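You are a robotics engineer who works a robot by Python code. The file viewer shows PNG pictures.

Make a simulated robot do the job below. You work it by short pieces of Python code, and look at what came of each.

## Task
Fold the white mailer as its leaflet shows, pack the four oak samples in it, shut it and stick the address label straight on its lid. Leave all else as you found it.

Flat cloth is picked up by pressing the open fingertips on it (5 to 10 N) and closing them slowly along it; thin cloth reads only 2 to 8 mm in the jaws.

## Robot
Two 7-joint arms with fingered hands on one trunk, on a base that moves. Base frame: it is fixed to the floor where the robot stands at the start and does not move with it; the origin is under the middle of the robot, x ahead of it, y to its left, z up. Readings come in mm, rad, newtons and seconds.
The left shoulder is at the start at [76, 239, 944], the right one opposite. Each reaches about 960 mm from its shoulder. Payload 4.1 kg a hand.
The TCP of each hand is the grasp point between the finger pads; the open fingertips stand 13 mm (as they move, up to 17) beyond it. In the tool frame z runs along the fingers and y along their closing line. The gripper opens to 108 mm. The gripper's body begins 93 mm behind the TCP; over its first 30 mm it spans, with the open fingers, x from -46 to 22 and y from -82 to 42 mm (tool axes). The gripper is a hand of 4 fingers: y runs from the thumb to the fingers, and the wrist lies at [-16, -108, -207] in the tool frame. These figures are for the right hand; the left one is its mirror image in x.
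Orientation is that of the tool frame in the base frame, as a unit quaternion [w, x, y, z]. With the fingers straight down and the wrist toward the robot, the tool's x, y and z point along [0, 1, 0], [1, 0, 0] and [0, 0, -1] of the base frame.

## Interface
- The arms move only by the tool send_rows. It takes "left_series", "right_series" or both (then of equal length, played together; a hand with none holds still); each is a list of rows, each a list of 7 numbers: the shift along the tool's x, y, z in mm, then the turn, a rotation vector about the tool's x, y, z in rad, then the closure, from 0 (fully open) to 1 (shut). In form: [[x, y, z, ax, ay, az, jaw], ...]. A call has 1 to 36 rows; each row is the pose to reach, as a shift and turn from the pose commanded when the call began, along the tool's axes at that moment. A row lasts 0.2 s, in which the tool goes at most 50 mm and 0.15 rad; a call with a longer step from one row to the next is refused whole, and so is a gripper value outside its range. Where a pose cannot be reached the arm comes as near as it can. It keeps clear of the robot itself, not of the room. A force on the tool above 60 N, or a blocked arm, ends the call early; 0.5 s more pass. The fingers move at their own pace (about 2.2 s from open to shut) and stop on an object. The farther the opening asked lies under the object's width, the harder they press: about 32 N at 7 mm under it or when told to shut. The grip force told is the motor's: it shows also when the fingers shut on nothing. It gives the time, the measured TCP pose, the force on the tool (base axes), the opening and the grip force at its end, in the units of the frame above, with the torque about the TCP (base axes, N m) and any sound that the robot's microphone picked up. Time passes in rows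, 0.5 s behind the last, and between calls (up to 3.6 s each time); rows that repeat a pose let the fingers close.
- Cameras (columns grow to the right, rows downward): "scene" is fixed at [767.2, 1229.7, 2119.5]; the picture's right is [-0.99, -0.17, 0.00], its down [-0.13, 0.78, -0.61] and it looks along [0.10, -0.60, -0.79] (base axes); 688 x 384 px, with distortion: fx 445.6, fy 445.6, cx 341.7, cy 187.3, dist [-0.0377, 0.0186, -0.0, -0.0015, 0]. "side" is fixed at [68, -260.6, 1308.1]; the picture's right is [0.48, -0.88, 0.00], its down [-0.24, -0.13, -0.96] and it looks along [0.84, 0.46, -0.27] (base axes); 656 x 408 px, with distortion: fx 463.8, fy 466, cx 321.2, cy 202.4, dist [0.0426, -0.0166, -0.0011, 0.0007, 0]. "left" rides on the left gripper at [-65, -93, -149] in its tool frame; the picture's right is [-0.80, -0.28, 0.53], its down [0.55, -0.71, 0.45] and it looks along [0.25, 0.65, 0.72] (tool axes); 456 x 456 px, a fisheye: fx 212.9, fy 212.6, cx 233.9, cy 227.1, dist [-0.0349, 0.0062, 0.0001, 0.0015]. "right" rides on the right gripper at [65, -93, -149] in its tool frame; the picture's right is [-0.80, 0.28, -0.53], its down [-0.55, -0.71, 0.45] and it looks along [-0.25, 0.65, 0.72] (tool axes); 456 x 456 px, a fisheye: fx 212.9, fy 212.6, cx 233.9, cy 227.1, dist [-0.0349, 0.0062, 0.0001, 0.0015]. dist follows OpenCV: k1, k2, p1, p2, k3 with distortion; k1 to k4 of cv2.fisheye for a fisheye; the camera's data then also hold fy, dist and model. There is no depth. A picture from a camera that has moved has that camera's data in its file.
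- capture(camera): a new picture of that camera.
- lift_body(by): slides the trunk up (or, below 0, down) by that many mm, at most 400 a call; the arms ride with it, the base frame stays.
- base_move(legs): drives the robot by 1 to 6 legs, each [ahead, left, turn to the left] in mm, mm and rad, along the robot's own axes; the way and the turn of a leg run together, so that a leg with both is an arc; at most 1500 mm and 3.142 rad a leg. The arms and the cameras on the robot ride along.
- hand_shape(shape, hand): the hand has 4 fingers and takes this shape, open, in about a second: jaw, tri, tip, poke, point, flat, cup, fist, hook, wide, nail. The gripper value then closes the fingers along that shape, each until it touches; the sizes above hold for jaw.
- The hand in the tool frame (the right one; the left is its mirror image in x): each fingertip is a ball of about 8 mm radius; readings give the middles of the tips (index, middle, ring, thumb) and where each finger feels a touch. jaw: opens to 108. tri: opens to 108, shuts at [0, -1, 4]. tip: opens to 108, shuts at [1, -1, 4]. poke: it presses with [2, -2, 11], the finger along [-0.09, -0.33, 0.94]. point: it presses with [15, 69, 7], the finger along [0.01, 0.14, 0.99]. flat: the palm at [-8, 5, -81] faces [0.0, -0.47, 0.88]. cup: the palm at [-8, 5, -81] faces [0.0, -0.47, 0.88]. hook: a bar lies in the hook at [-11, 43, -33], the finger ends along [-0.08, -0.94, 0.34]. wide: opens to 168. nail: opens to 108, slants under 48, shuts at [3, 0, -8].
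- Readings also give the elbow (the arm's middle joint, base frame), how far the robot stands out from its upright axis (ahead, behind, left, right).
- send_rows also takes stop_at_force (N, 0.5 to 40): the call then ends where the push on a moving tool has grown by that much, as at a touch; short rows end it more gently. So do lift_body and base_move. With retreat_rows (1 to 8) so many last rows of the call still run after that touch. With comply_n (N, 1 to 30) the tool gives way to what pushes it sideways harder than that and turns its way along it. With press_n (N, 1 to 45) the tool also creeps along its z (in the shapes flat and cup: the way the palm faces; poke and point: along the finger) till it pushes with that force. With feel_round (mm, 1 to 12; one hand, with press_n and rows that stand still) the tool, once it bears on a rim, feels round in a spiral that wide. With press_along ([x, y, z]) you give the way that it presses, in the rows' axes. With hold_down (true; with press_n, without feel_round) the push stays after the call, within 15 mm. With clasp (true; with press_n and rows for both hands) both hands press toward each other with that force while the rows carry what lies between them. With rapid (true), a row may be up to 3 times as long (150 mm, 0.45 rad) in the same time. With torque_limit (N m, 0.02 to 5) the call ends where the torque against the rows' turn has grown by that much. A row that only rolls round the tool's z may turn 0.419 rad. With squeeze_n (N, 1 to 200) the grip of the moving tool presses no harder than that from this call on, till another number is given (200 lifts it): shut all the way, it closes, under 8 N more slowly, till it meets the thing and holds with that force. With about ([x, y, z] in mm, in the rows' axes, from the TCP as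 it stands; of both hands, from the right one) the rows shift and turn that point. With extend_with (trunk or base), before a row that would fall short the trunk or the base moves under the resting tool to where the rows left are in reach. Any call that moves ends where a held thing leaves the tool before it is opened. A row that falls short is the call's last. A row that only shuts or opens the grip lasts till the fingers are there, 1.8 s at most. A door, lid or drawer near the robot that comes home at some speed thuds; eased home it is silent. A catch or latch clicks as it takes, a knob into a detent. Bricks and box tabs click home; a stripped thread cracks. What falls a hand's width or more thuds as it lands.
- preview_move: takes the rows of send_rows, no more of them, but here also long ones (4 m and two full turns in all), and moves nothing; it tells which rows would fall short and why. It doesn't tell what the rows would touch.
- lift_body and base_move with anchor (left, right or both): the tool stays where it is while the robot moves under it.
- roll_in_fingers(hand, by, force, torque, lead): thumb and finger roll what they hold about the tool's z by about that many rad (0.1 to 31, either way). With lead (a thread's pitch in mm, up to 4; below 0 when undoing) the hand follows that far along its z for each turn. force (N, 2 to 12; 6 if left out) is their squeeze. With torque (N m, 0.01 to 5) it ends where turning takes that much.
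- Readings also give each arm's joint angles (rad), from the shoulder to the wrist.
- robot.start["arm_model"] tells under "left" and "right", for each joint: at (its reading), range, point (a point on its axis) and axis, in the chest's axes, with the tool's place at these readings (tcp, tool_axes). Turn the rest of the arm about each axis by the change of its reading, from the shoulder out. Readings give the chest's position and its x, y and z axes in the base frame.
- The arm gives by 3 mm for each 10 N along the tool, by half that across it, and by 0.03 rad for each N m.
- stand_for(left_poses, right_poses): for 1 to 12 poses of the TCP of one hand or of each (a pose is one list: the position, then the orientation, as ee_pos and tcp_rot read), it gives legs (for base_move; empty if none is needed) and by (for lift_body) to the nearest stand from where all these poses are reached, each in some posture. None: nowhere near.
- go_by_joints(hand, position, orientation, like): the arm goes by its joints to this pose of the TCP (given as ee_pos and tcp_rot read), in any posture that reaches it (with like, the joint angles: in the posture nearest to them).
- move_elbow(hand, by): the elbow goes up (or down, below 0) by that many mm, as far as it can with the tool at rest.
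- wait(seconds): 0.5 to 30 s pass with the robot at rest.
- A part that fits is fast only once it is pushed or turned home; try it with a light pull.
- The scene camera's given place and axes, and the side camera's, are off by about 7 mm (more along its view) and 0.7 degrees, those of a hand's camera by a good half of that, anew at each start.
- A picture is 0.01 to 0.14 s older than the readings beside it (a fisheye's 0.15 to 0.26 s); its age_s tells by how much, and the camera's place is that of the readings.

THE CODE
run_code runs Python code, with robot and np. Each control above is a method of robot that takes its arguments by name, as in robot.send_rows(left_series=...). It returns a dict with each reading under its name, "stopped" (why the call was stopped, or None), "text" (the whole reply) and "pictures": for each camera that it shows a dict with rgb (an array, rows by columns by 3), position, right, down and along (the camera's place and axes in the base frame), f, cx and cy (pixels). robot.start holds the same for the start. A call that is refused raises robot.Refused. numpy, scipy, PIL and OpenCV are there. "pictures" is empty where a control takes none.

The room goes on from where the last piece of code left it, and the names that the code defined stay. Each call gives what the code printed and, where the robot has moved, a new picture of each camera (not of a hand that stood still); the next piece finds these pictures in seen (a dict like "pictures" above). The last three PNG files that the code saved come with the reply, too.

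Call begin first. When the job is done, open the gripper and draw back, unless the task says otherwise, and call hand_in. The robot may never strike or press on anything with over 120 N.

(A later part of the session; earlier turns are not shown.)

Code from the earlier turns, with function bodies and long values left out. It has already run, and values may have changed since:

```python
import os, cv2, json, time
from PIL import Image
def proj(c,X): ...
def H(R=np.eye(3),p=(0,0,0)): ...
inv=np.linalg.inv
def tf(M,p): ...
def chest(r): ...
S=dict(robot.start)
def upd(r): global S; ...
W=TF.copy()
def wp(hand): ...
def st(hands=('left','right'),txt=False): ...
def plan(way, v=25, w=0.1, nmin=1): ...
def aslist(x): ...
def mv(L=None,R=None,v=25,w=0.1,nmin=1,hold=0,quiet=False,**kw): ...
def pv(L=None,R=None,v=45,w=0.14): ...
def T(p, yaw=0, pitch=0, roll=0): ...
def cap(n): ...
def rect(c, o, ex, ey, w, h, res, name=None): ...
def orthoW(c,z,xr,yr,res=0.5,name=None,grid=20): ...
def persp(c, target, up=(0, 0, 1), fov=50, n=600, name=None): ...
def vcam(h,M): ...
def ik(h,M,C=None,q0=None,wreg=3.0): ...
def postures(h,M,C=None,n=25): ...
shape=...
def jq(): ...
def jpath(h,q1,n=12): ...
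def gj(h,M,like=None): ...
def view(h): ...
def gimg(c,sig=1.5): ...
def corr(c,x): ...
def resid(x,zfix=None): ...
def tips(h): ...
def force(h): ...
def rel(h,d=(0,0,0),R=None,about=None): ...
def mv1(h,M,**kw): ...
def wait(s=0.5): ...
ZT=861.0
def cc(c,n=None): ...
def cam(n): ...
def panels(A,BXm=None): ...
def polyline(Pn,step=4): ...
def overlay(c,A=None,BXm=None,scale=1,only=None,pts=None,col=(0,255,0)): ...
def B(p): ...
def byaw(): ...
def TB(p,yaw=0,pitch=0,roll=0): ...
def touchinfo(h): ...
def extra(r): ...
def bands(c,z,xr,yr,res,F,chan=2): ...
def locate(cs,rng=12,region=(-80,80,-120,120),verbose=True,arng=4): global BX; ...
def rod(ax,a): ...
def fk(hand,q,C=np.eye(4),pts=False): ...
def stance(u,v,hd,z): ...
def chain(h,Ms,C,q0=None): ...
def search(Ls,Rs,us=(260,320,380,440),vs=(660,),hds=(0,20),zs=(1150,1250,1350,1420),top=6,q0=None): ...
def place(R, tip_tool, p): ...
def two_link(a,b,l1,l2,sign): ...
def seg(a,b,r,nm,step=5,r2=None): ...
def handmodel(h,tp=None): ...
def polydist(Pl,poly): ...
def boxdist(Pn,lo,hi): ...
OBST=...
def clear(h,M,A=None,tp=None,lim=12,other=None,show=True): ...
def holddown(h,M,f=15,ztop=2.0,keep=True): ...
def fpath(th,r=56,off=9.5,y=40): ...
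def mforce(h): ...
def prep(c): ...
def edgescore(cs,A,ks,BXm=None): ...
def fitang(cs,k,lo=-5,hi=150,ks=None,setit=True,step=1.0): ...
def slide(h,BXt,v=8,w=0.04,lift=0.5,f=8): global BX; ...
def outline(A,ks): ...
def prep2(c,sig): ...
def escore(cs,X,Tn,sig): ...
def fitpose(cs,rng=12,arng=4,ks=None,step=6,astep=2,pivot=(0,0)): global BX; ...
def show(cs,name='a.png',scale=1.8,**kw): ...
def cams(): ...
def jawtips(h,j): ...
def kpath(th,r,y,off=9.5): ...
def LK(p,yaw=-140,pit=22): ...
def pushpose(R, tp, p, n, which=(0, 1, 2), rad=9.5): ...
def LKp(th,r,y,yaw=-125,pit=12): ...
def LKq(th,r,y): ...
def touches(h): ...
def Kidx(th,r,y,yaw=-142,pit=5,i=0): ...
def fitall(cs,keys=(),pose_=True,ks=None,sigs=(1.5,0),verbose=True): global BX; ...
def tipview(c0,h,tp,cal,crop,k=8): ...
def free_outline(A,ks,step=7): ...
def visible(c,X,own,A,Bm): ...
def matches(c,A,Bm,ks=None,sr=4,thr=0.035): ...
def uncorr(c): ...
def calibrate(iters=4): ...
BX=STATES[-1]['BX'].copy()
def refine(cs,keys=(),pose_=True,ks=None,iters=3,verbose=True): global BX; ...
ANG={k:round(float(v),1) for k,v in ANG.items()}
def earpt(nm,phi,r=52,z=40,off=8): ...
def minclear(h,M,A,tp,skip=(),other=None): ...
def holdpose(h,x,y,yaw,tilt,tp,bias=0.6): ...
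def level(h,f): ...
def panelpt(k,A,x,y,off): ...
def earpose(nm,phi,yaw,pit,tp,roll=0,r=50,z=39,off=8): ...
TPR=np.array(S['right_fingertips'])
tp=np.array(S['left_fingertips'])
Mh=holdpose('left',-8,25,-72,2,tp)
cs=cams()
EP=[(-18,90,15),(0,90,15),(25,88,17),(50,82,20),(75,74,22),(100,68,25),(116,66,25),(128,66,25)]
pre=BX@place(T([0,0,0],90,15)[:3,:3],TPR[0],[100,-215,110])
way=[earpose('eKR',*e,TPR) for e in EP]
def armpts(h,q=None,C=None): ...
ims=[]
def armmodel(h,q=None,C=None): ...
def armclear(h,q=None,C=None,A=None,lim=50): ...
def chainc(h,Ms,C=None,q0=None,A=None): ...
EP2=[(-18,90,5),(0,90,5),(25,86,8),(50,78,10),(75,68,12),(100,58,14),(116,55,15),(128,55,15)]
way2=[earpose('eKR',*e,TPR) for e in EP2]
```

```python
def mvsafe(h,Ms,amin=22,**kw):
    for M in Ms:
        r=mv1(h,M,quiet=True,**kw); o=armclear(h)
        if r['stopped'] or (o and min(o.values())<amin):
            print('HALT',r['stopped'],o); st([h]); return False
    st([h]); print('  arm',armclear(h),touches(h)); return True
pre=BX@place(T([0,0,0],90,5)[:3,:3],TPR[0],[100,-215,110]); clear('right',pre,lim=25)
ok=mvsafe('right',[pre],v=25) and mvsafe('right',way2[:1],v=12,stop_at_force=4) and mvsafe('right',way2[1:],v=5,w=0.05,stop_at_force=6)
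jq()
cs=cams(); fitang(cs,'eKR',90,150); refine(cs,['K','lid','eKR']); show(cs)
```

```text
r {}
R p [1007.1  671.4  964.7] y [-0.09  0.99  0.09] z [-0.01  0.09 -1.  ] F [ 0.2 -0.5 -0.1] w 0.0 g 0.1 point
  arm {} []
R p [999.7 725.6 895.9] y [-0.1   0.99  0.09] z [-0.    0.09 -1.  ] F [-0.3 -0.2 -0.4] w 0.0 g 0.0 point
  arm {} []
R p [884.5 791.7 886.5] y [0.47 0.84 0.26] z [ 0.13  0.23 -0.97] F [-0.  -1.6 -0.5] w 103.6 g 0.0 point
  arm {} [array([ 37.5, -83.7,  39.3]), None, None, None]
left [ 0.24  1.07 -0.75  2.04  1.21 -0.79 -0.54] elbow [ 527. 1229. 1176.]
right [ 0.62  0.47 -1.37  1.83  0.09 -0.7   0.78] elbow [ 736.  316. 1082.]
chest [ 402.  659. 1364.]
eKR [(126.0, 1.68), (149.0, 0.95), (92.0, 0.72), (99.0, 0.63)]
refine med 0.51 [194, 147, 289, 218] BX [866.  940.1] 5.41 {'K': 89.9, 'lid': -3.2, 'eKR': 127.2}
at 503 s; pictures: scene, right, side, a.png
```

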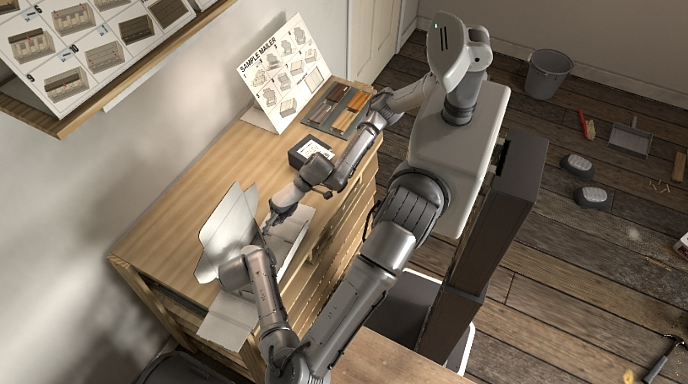

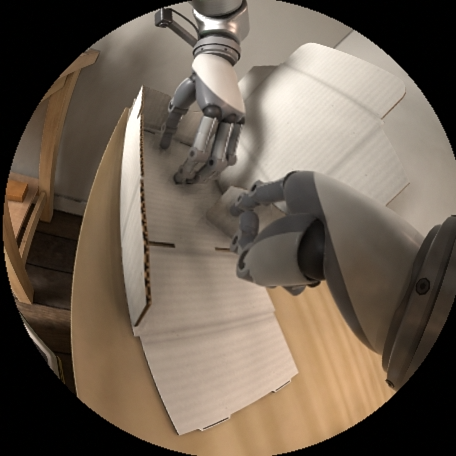

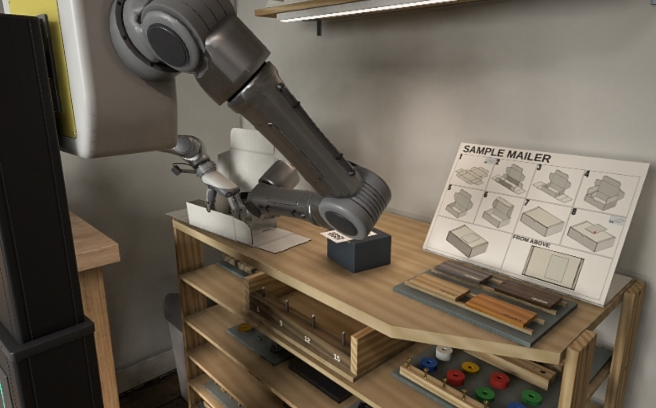

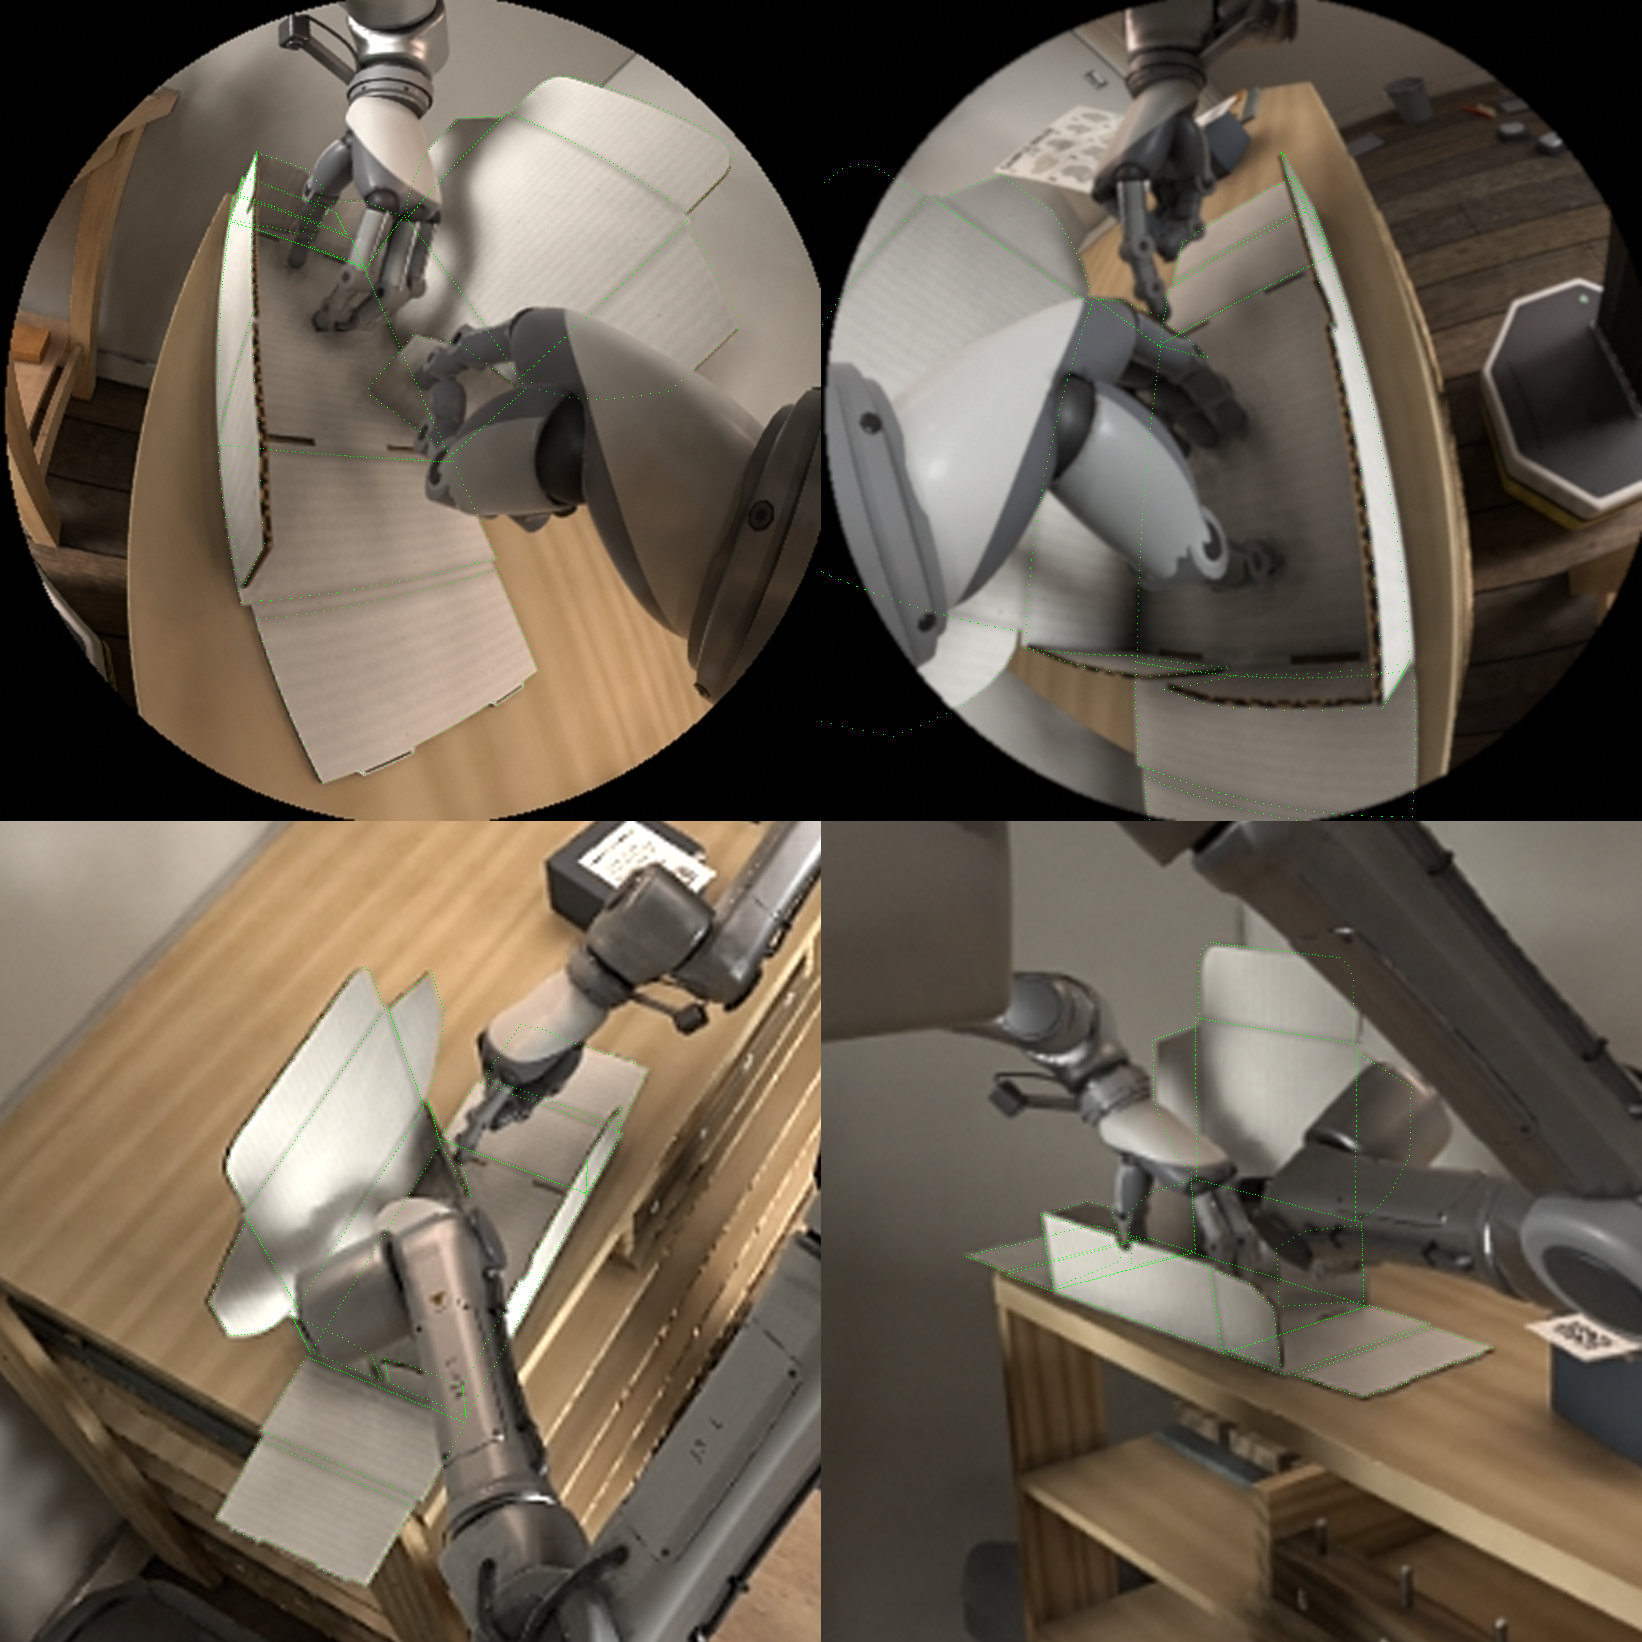

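```python
mv(R=earpose('eKR',134,55,15,TPR),v=3,stop_at_force=6,quiet=True)
cs=cams(); ANG['eKR']=133; refine(cs,['K','lid','eKR'])
mv(R=[earpose('eKR',p,55,14,TPR) for p in(115,100,85,70)]+[BX@place(T([0,0,0],55,10)[:3,:3],TPR[0],[10,-190,100])],v=5,quiet=True); wait(0.5); print(armclear('right'))
cs=cams(); fitang(cs,'eKR',70,110); refine(cs,['K','lid','eKR','F'])
EPF=[(-18,50,8),(0,50,8),(25,52,8),(50,55,10),(75,60,10),(100,62,12),(116,62,12),(131,62,12)]
preF=[BX@place(T([0,0,0],52,8)[:3,:3],TPR[0],p) for p in([-60,-215,100],[-102,-195,55])]
wayF=[earpose('eFR',*e,TPR) for e in EPF]
for M in preF: clear('right',M,lim=15)
for M,e in zip(wayF,EPF): clear('right',M,{**ANG,'eFR':max(0,e[0])},TPR,lim=14,other=wp('left'))
pv(R=preF+wayF); chainc('right',preF+wayF[::2])
```

```text
refine med 0.59 [191, 150, 291, 215] BX [865.3 940. ] 5.37 {'K': 90.6, 'lid': -5.1, 'eKR': 131.9}
{}
eKR [(89.0, 2.04), (102.0, 0.94)]
refine med 0.6 [223, 152, 298, 245] BX [865.1 939.9] 5.64 {'K': 87.8, 'lid': -2.7, 'eKR': 89.5, 'F': 83.5}
r {}
r {}
r {}
r {'idx-eFR': -1.0}
r {'idx-eFR': -1.0}
r {'idx-eFR': -1.0}
r {'idx-eFR': -1.0}
r {'idx-eFR': -1.0}
r {'idx-eFR': -1.0}
r {'idx-eFR': -1.0}
every row is in reach
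right fingertips at the last pose, as now bent (base frame): [[1059.0, 550.0, 904.0], [1023.0, 468.0, 949.0], [1032.0, 455.0, 955.0], [1037.0, 518.0, 926.0]]
[ 0.56  0.82 -1.4   2.34  0.11 -0.96  0.84] 0.17 0.0 [ 701.  196. 1138.] {}
[ 0.35  0.71 -1.36  2.28 -0.02 -0.99  0.73] 0.23 0.0 [ 637.  216. 1078.] {}
[ 0.25  0.54 -1.3   2.19 -0.06 -1.05  0.64] 0.32 0.0 [ 604.  265. 1035.] {}
[ 0.34  0.56 -1.26  2.16  0.07 -1.    0.6 ] 0.36 0.0 [ 638.  263. 1050.] {}
[ 0.46  0.54 -1.24  2.05  0.27 -0.86  0.46] 0.46 0.0 [ 683.  279. 1066.] {}
[ 0.47  0.47 -1.25  1.98  0.27 -0.83  0.42] 0.53 0.0 [ 686.  307. 1056.] {}
at 511 s; pictures: scene, right, side
```

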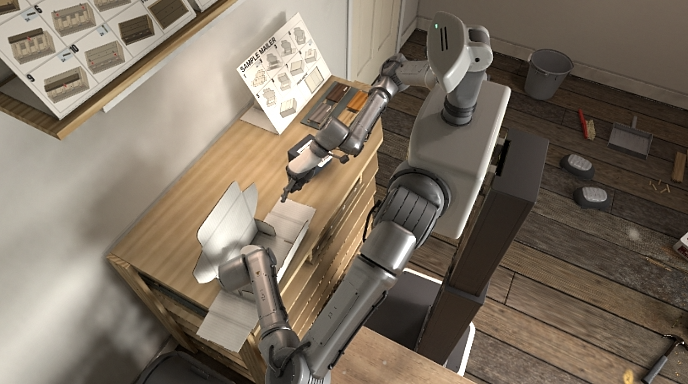

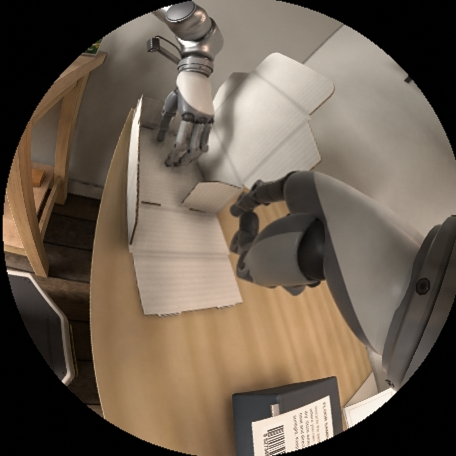

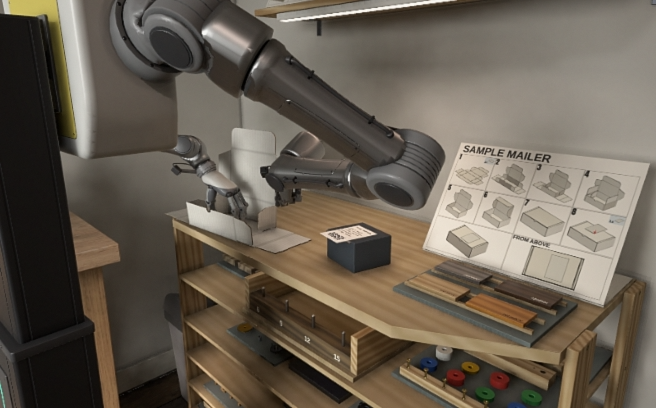

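```python
ok=mvsafe('right',preF,v=20) and mvsafe('right',wayF[:1],v=10,stop_at_force=4)
if ok:
    mv(R=wayF[1:],v=5,w=0.05,stop_at_force=6); print(touches('right'))
    cs=cams(); fitang(cs,'eFR',105,150); refine(cs,['F','eFR'])
    d=132-ANG['eFR']
    if 1.5<d<10:
        mv(R=earpose('eFR',131+d,62,12,TPR),v=3,stop_at_force=6,quiet=True)
    mv(R=[earpose('eFR',p,62,12,TPR) for p in(115,100,85,70)]+[BX@place(T([0,0,0],62,12)[:3,:3],TPR[0],[-20,-190,110])],v=5,quiet=True); wait(0.5)
    cs=cams(); fitang(cs,'eFR',65,110); refine(cs,['K','lid','eKL','eFL','eKR','eFR','F']); show(cs)
```

```text
R p [758.1 670.6 908.7] y [0.53 0.84 0.14] z [ 0.08  0.12 -0.99] F [ 0.6 -0.3  0.1] w 103.8 g 0.0 point
  arm {} []
R p [755.4 710.7 891. ] y [0.56 0.82 0.14] z [ 0.07  0.12 -0.99] F [-0.  -0.3 -0.2] w 103.8 g 0.1 point
  arm {} []
R p [826.4 783.6 891.8] y [0.38 0.9  0.21] z [ 0.09  0.19 -0.98] F [ 1.9 -1.5  0.7] w 103.8 g 0.1 point
   left_still pressing with : 18
   left_touch : [[-13.1, 39.9, 13.2], None, None, [-0.1, -42.0, 11.8]]
   right_touch : [[20.1, 72.6, 2.5], None, None, None]
[array([-37.6, -79.2,  43.2]), None, None, None]
eFR [(141.0, 1.38), (109.0, 0.52)]
refine med 0.48 [175, 108, 284, 231] BX [866.3 939.9] 5.59 {'F': 87.4, 'eFR': 140.3}
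eFR [(87.0, 2.23), (104.0, 0.95)]
refine med 0.52 [218, 139, 291, 240] BX [865.5 939.5] 5.52 {'K': 88.1, 'lid': -3.3, 'eKL': 90.0, 'eFL': 88.1, 'eKR': 89.6, 'eFR': 87.5, 'F': 85.9}
at 529 s; pictures: scene, right, side, a.png
```

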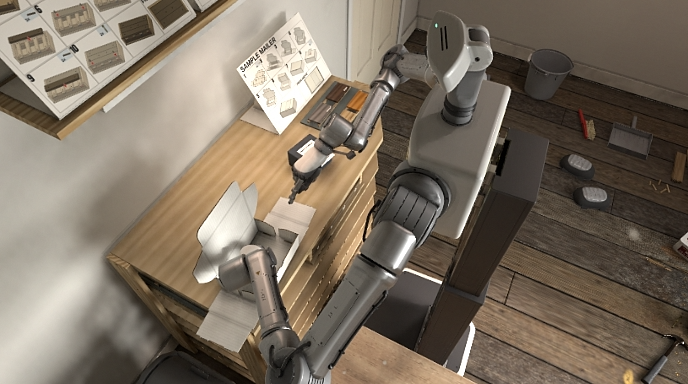

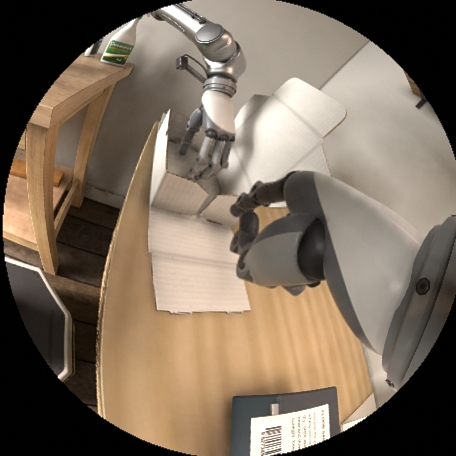

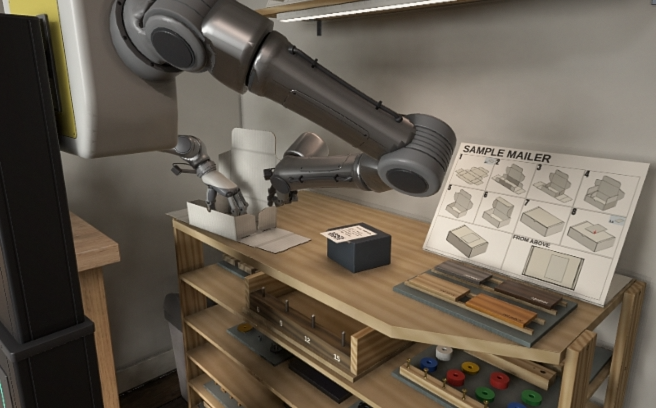

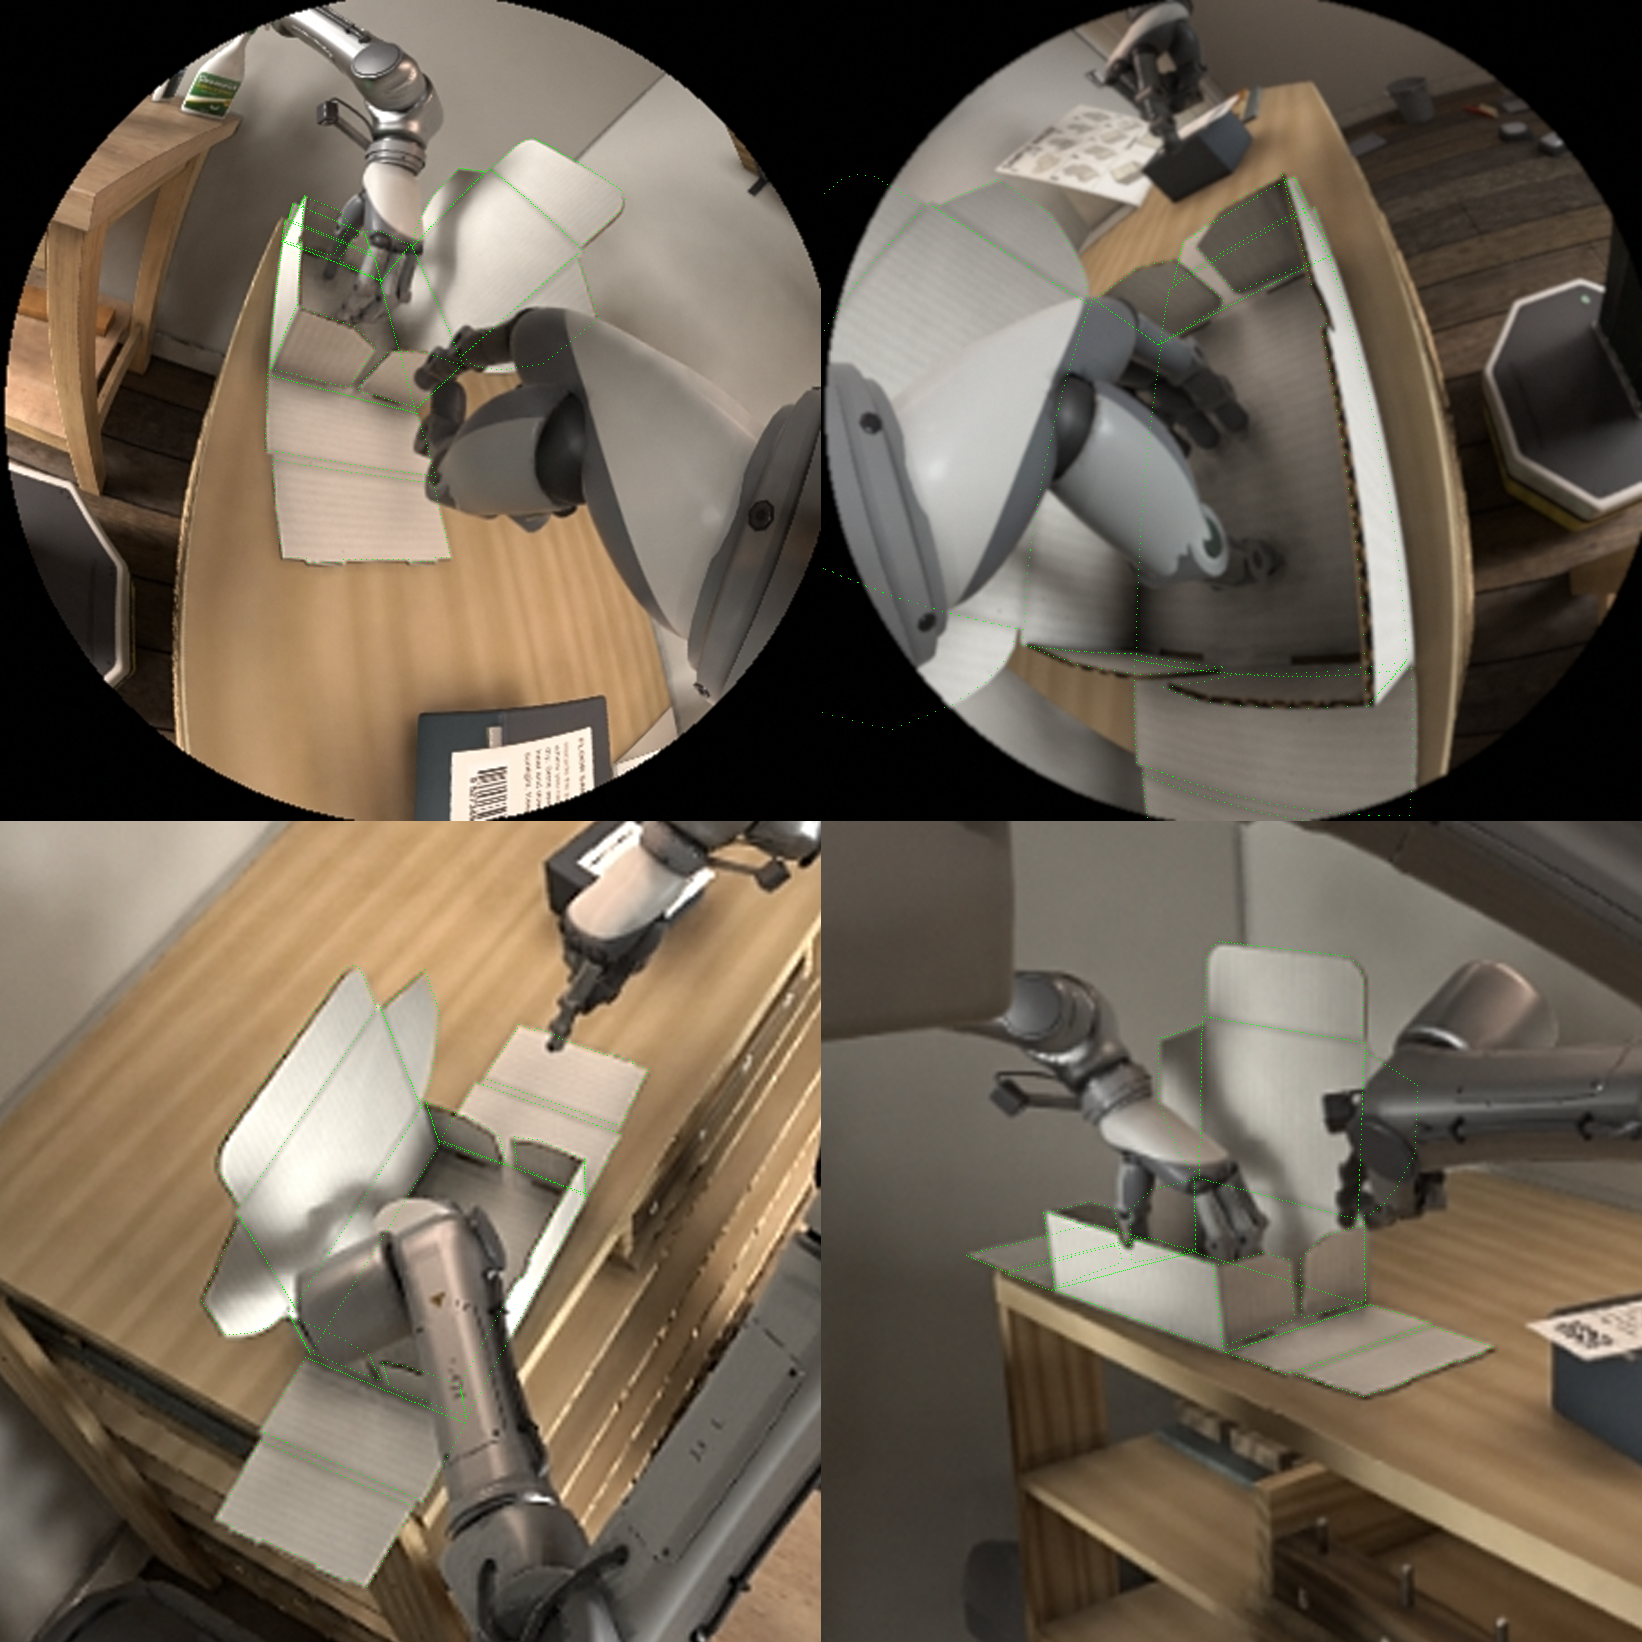

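```python
mv(L=rel('left',(0,0,115)),v=15,quiet=True)
mv(L=TB([-20,300,150],-80,0),v=30,quiet=True); shape('left','flat')
mv(R=TB([-15,-130,140],65,0),v=25,quiet=True); shape('right','jaw'); mv(R=(None,0.55),nmin=3,hold=1,quiet=True)
r=upd(robot.lift_body(by=-100,anchor='both')); wait(1); jq()
TFLATL=np.array(S['left_fingertips']); print(TFLATL)
tp=np.array(S['right_fingertips']); print(tp)
A3={**ANG,'oL':90,'sL':50,'iL':50}
best=[]
for yw in(50,65,80):
  for y_ in(-55,-45,-35):
    for x_ in(-10,0):
        M=holdpose('right',x_,y_,yw,-2,tp); c_,k=minclear('right',M,A3,tp,skip=[a+'-'+b for a in('idx','mid','ring','thumb') for b in('base','table','oR')]); best.append((c_,yw,y_,x_,k))
best.sort(reverse=True); print(best[:6])
def sidept(sy,o,rho,r,x=0,off=8):
    k='iL' if sy>0 else 'iR'; s='L' if sy>0 else 'R'
    return panelpt(k,{'o'+s:o,'s'+s:rho/2,'i'+s:rho/2},r,-sy*x,off)
SP=[(0,0,40,-80,12),(12,18,40,-80,12),(30,28,40,-80,10),(50,30,40,-82,8),(70,32,42,-84,5),(90,35,44,-86,0),(90,60,46,-86,-5),(90,90,48,-86,-10),(90,115,50,-86,-12)]
def sidepose(sy,o,rho,r,yaw,pit,tp,i=1,x=0): return BX@place(T([0,0,0],yaw,pit)[:3,:3],tp[i],sidept(sy,o,rho,r,x))
wayS=[sidepose(1,*e,TFLATL) for e in SP]
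preS=[BX@place(T([0,0,0],-80,12)[:3,:3],TFLATL[1],p) for p in([0,285,90],[0,285,-35],[0,235,-35])]
for M in preS: clear('left',M,ANG,TFLATL,lim=20)
for M,e in zip(wayS,SP): clear('left',M,{**ANG,'oL':e[0],'sL':e[1]/2,'iL':e[1]/2},TFLATL,lim=10)
chainc('left',preS+wayS[1::2])
```

```text
left [ 0.12  1.68 -0.24  1.7   2.3  -1.25 -1.37] elbow [ 472. 1282. 1298.]
right [ 1.28  0.57 -1.38  2.19  0.84 -1.06  0.84] elbow [ 877.  357. 1199.]
chest [ 404.  662. 1263.]
[[-12.5 103.4 -25.4]
 [ 12.5 115.2 -21.2]
 [ 35.3 105.5 -26.7]
 [-14.3  54.  -29.7]]
[[  9.   31.6   4.3]
 [ -9.5  31.9   4.4]
 [-26.   32.6   1. ]
 [ -2.9 -31.1   3.3]]
[(25.7, 50, -35, -10, 'ring-K'), (23.0, 65, -35, -10, 'idx-iL'), (22.8, 50, -45, -10, 'thumb-eFR'), (21.5, 65, -35, 0, 'ring-K'), (21.3, 80, -35, -10, 'mid-iL'), (20.5, 80, -35, 0, 'mid-iL')]
l {}
l {}
l {'ring-iL': 12.9, 'idx-iL': 10.8, 'mid-iL': 9.4}
l {'ring-iL': -9.4, 'idx-iL': -9.3, 'mid-iL': -9.0}
l {'ring-iL': 3.1, 'idx-iL': 1.5, 'mid-iL': -1.0}
l {'ring-iL': 9.2, 'idx-iL': 4.5, 'mid-iL': -1.0}
l {'idx-iL': 7.1, 'mid-iL': -1.0}
l {'idx-iL': 8.9, 'mid-iL': -1.0}
l {'idx-iL': 9.6, 'mid-iL': -1.0}
l {'ring-iL': 9.9, 'idx-iL': 8.3, 'mid-iL': -1.0}
l {'ring-iL': 6.1, 'idx-iL': 5.2, 'mid-iL': -1.0}
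l {'thumb-eFL': 3.6, 'thumb-oL': 2.0, 'thumb-sL': 1.0, 'ring-iL': 1.5, 'thumb-iL': 1.3, 'idx-iL': 1.2, 'mid-iL': -1.0}
[ 0.18  1.27 -0.07  1.12  2.11 -1.66 -1.7 ] 0.35 0.0 [ 504. 1271. 1156.] {'fore-bottles': 28}
[ 0.34  1.06 -0.18  0.74  1.91 -1.67 -1.97] 0.34 0.0 [ 564. 1234. 1095.] {}
[ 0.17  1.06 -0.12  1.09  1.95 -1.54 -1.78] 0.47 0.0 [ 513. 1239. 1082.] {}
[ 0.09  1.16 -0.05  1.29  2.02 -1.53 -1.63] 0.47 0.0 [ 486. 1257. 1113.] {'fore-bottles': 47}
[ 0.01  1.28  0.02  1.62  2.05 -1.45 -1.39] 0.56 0.0 [ 464. 1273. 1155.] {}
[ 0.1   1.39 -0.12  1.92  1.97 -1.32 -1.14] 0.59 0.0 [ 481. 1281. 1192.] {}
[ 0.28  1.48 -0.43  2.08  1.8  -1.17 -0.94] 0.43 0.0 [ 508. 1284. 1229.] {}
at 544 s; pictures: scene, right, left, side
```

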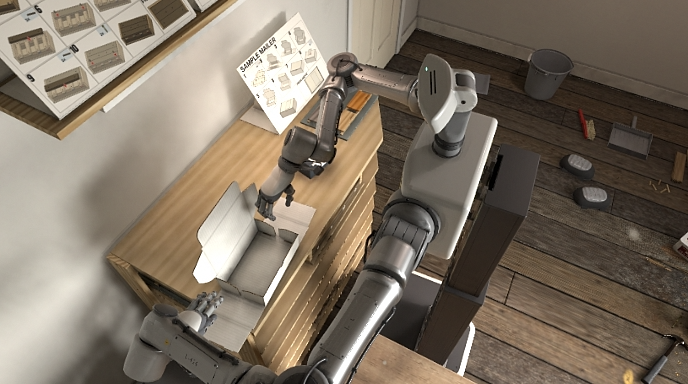

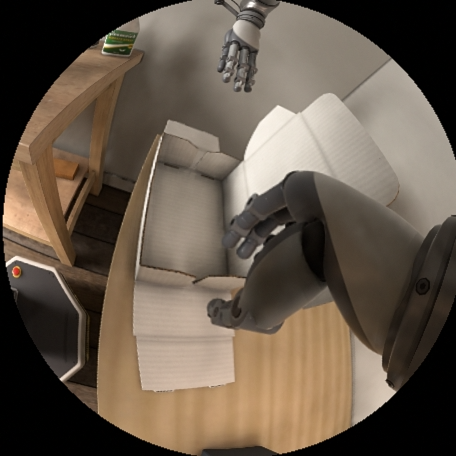

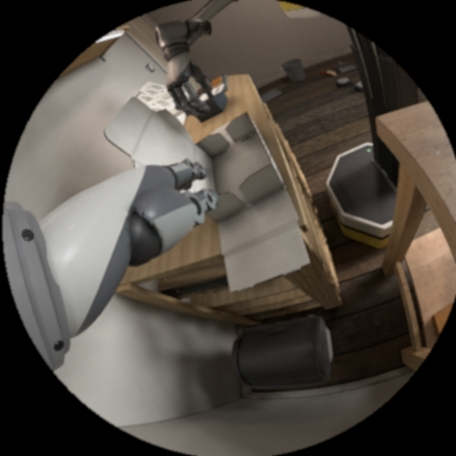

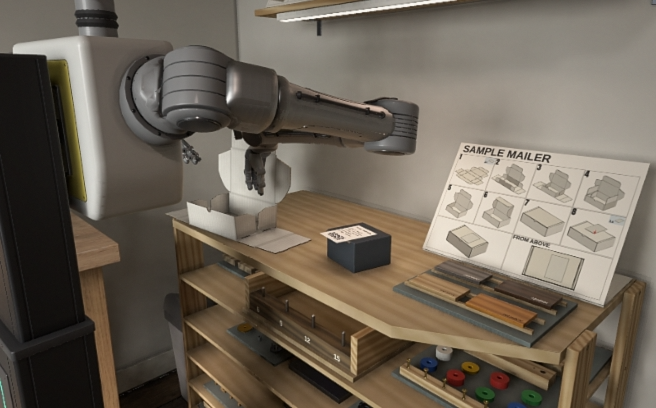

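```python
OBST['bottles']=((250,1430,870),(540,1600,1140))
Mh=holdpose('right',-8,-40,58,-2,tp)
mv(R=H(Mh[:3,:3],Mh[:3,3]+[0,0,105]),v=25,quiet=True)
holddown('right',Mh,20); level('right',20)
cs=cams(); refine(cs,['K','lid','eKL','eFL','F'])
wayS=[sidepose(1,*e,TFLATL) for e in SP]
preS=[BX@place(T([0,0,0],-80,pt)[:3,:3],TFLATL[1],p) for p,pt in(([0,281,70],3),([0,281,-33],10),([0,235,-33],12))]
ok=mvsafe('left',preS[:1],v=25) and mvsafe('left',preS[1:],v=12,stop_at_force=4) and mvsafe('left',wayS[:4],v=6,stop_at_force=6)
ANG.update(oL=50,sL=12,iL=12); cs=cams(); fitang(cs,'oL',20,80,ks=['oL']); fitall(cs,['oL','sL'],pose_=False,ks=['oL','iL']); show(cs)
```

```text
R p [860.4 900.3 875. ] y [0.45 0.89 0.01] z [ 0.04 -0.   -1.  ] F [-1.  -1.1 19.6] w 48.8 g 0.0 jaw
   left_mean force : [-0.02, -0.06, -0.03]
   right_mean force : [-0.03, -0.3, 17.43]
   right_still pressing with : 20
   right_touch : [[13.8, 33.0, 12.6], None, None, [1.3, -37.3, 11.9]]
level [array([-2.6, -3.3,  1.4]), None, None, array([-29.3, -69.5,   1.5])] [-1.  -1.1 19.6]
refine med 0.45 [168, 171, 269, 203] BX [866.6 940. ] 5.69 {'K': 86.8, 'lid': -0.1, 'eKL': 88.6, 'eFL': 87.8, 'F': 86.0}
L p [ 794.9 1325.7  904.4] y [ 0.27 -0.96  0.05] z [ 0.01 -0.05 -1.  ] F [-0.1 -0.3 -0.5] w 103.8 g 0.1 flat
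  arm {} []
L p [ 801.7 1277.1  780.6] y [ 0.26 -0.94  0.21] z [ 0.06 -0.2  -0.98] F [ 0.1  0.3 -0.5] w 103.8 g 0.1 flat
  arm {} []
L p [ 811.1 1220.7  923.6] y [ 0.24 -0.96  0.14] z [ 0.04 -0.13 -0.99] F [-0.6  0.8 -0.9] w 0.0 g 0.0 flat
  arm {} [None, array([ -2.6, 166.3,  99.7]), None, None]
oL [(57.0, 1.32), (65.0, 1.2), (32.0, 0.95), (46.0, 0.94)]
fit score 1.754 BX [866.6 940. ] 5.69 {'oL': 56.7, 'sL': 4.8}
at 569 s; pictures: scene, right, left, side, a.png
```

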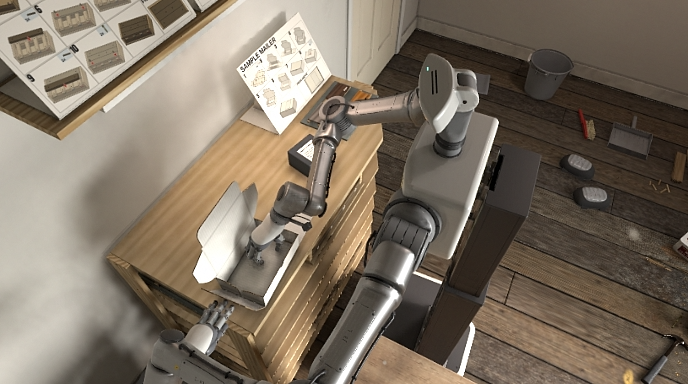

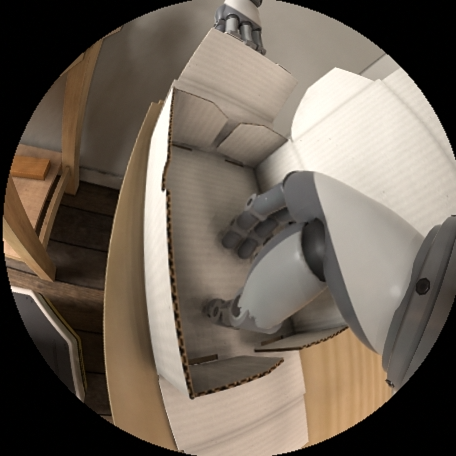

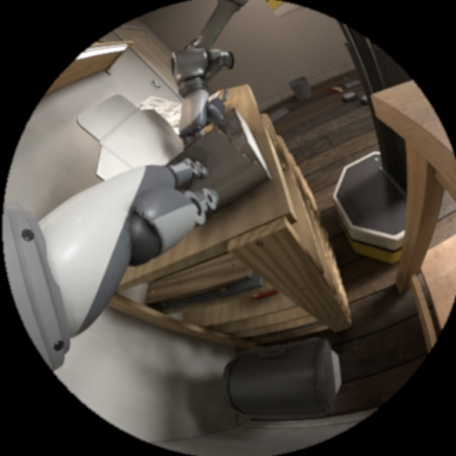

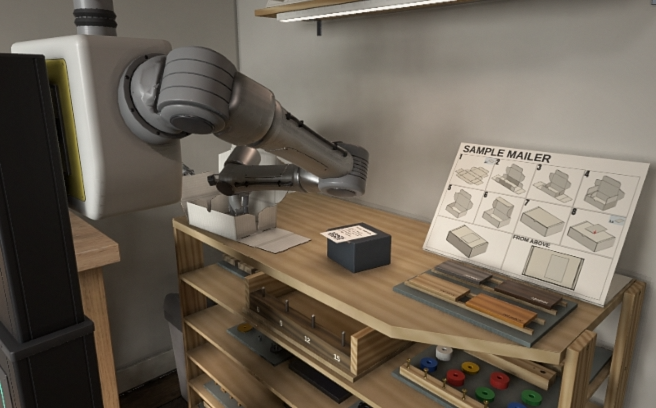

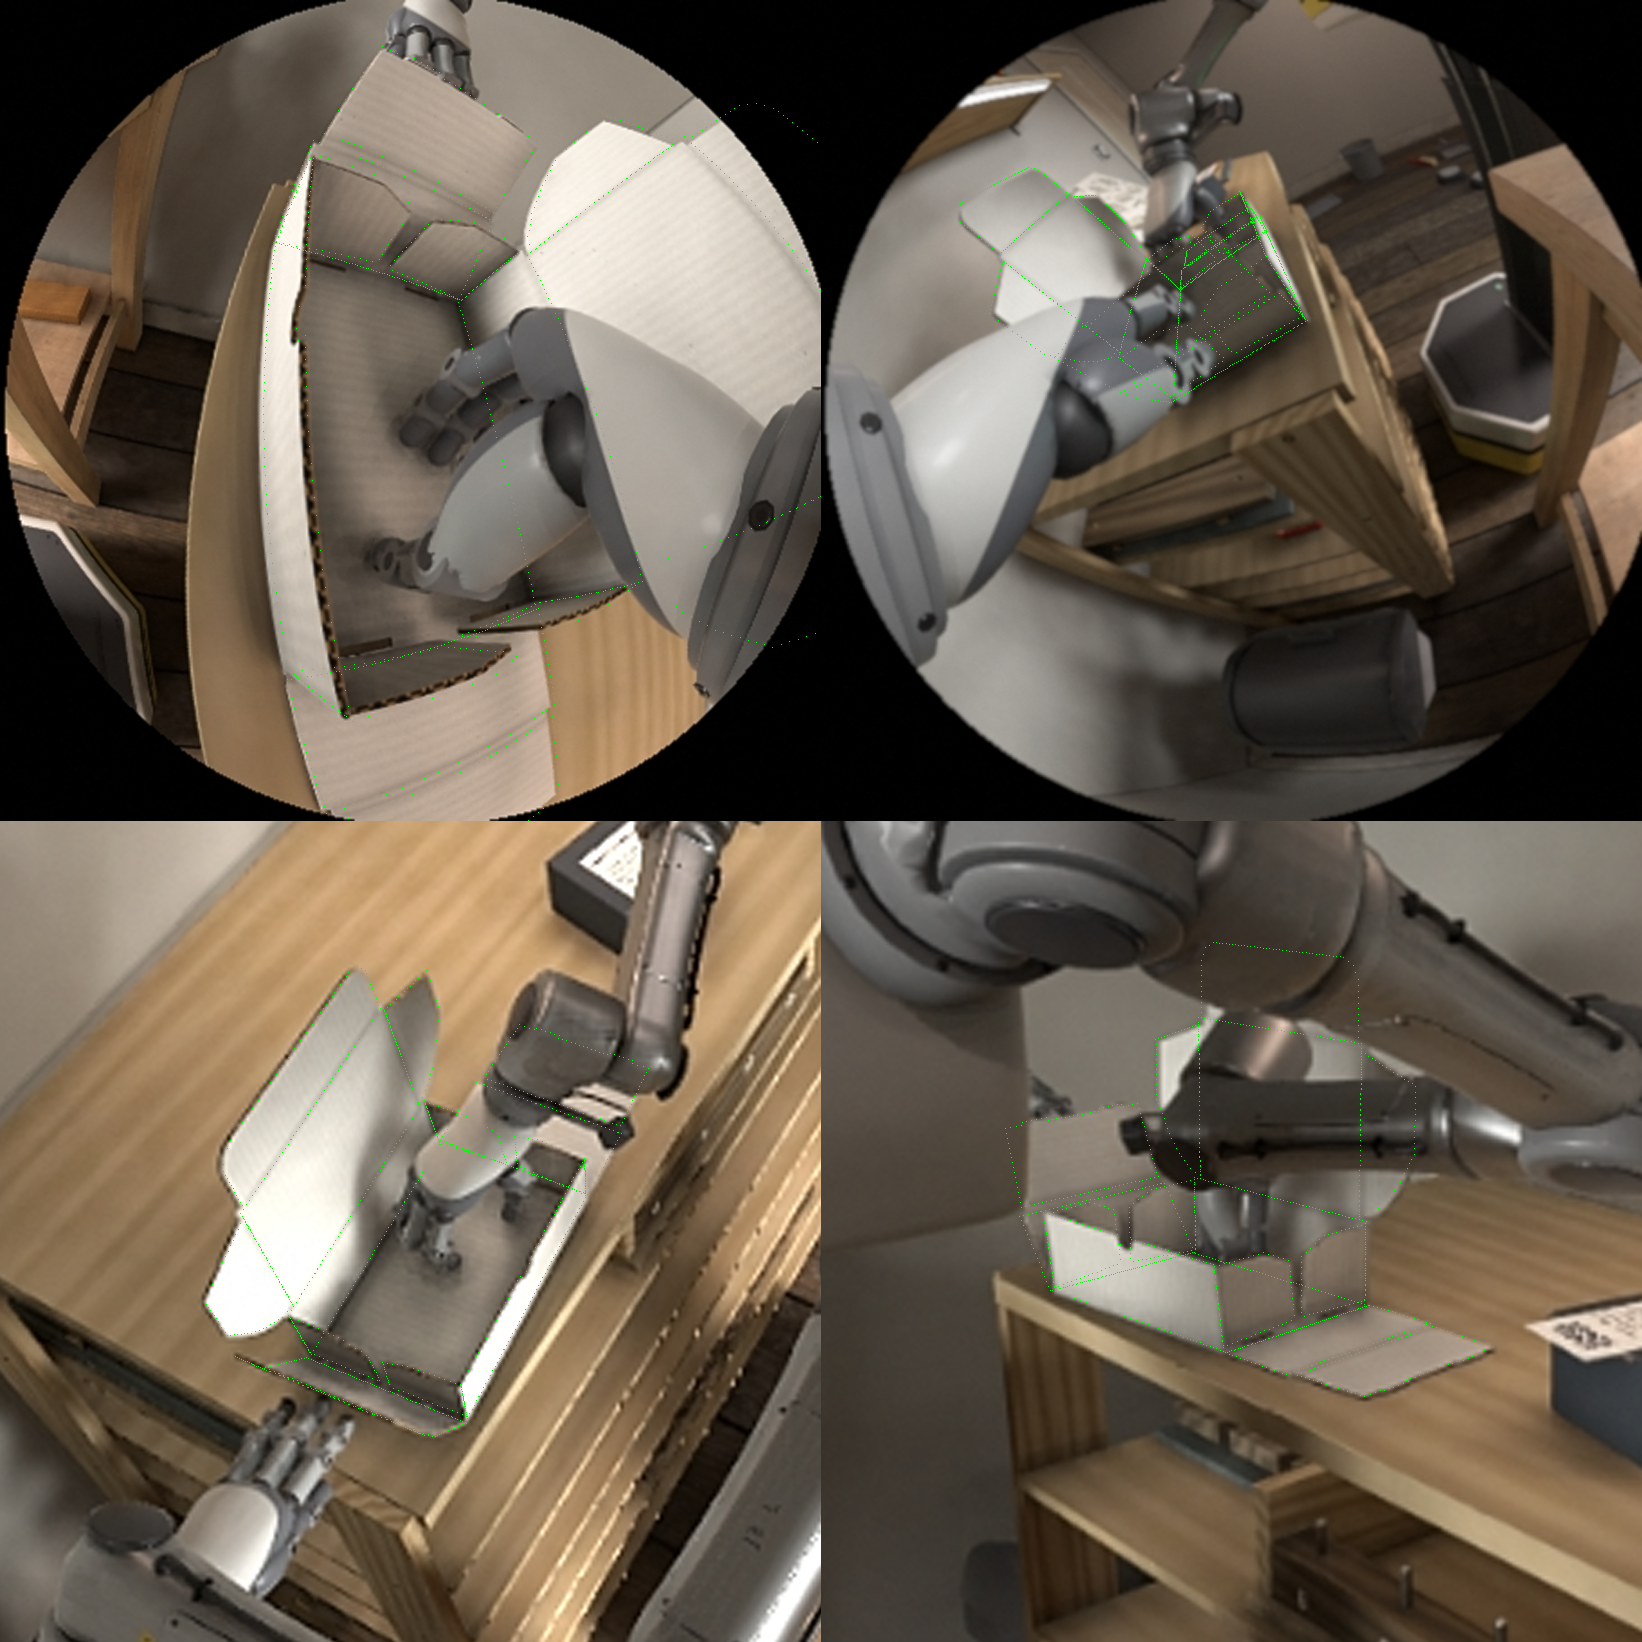

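```python
def fitside(cs,s,o0=None,rho_rng=(-10,190)):
    best=[]
    for o in (np.arange(40,96,3.) if o0 is None else [o0]):
        for rho in np.arange(*rho_rng,3.):
            A={**ANG,'o'+s:o,'s'+s:rho/2,'i'+s:rho/2}; X,Tn=outline(A,['o'+s,'i'+s]); M=W@BX; best.append((escore(cs,tf(M,X),tf(M,Tn),1.0),o,rho))
    best.sort(reverse=True); _,o,rho=best[0]; ANG.update({'o'+s:float(o),'s'+s:float(rho/2),'i'+s:float(rho/2)}); print('side',s,[(round(float(a),2),float(b),float(c)) for a,b,c in best[:3]])
mv(L=wayS[4:6],v=5,stop_at_force=6); print(touches('left'))
cs=cams(); fitside(cs,'L',rho_rng=(0,70)); i1=[overlay(c,scale=1.8) for c in cs[:2]]
mv(L=wayS[6:8],v=5,stop_at_force=6); print(touches('left'))
cs=cams(); fitside(cs,'L',rho_rng=(60,130)); refine(cs,['K','lid','F']); show(cs); Image.fromarray(np.hstack(i1)).save('b.png')
```

```text
L p [ 825.  1147.6  958.4] y [ 0.17 -0.99  0.  ] z [-0.   -0.01 -1.  ] F [-0.8  1.8  1.1] w 0.0 g 0.1 flat
   left_touch : [None, [7.1, 121.5, -19.3], None, None]
   right_still pressing with : 20
   right_touch : [[12.4, 32.9, 13.2], None, None, [1.2, -36.0, 13.2]]
[None, array([ -5. ,  90.1, 117.2]), None, None]
side L [(1.49, 88.0, 39.0), (1.48, 91.0, 36.0), (1.45, 88.0, 42.0)]
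L p [ 827.8 1115.9  944.3] y [ 0.16 -0.97 -0.17] z [-0.03  0.17 -0.99] F [0.2 1.4 2.6] w 0.0 g 0.0 flat
   left_touch : [None, [12.3, 117.1, -15.6], None, None]
   right_still pressing with : 20
   right_touch : [[13.1, 33.3, 13.1], None, None, [1.1, -36.7, 13.3]]
[None, array([-0.9, 61.9, 78.8]), None, None]
side L [(1.58, 91.0, 84.0), (1.49, 91.0, 87.0), (1.45, 88.0, 87.0)]
refine med 0.62 [134, 104, 199, 181] BX [862.3 940.6] 5.54 {'K': 82.8, 'lid': 4.2, 'F': 87.9}
at 576 s; pictures: scene, left, side, a.png, b.png
```

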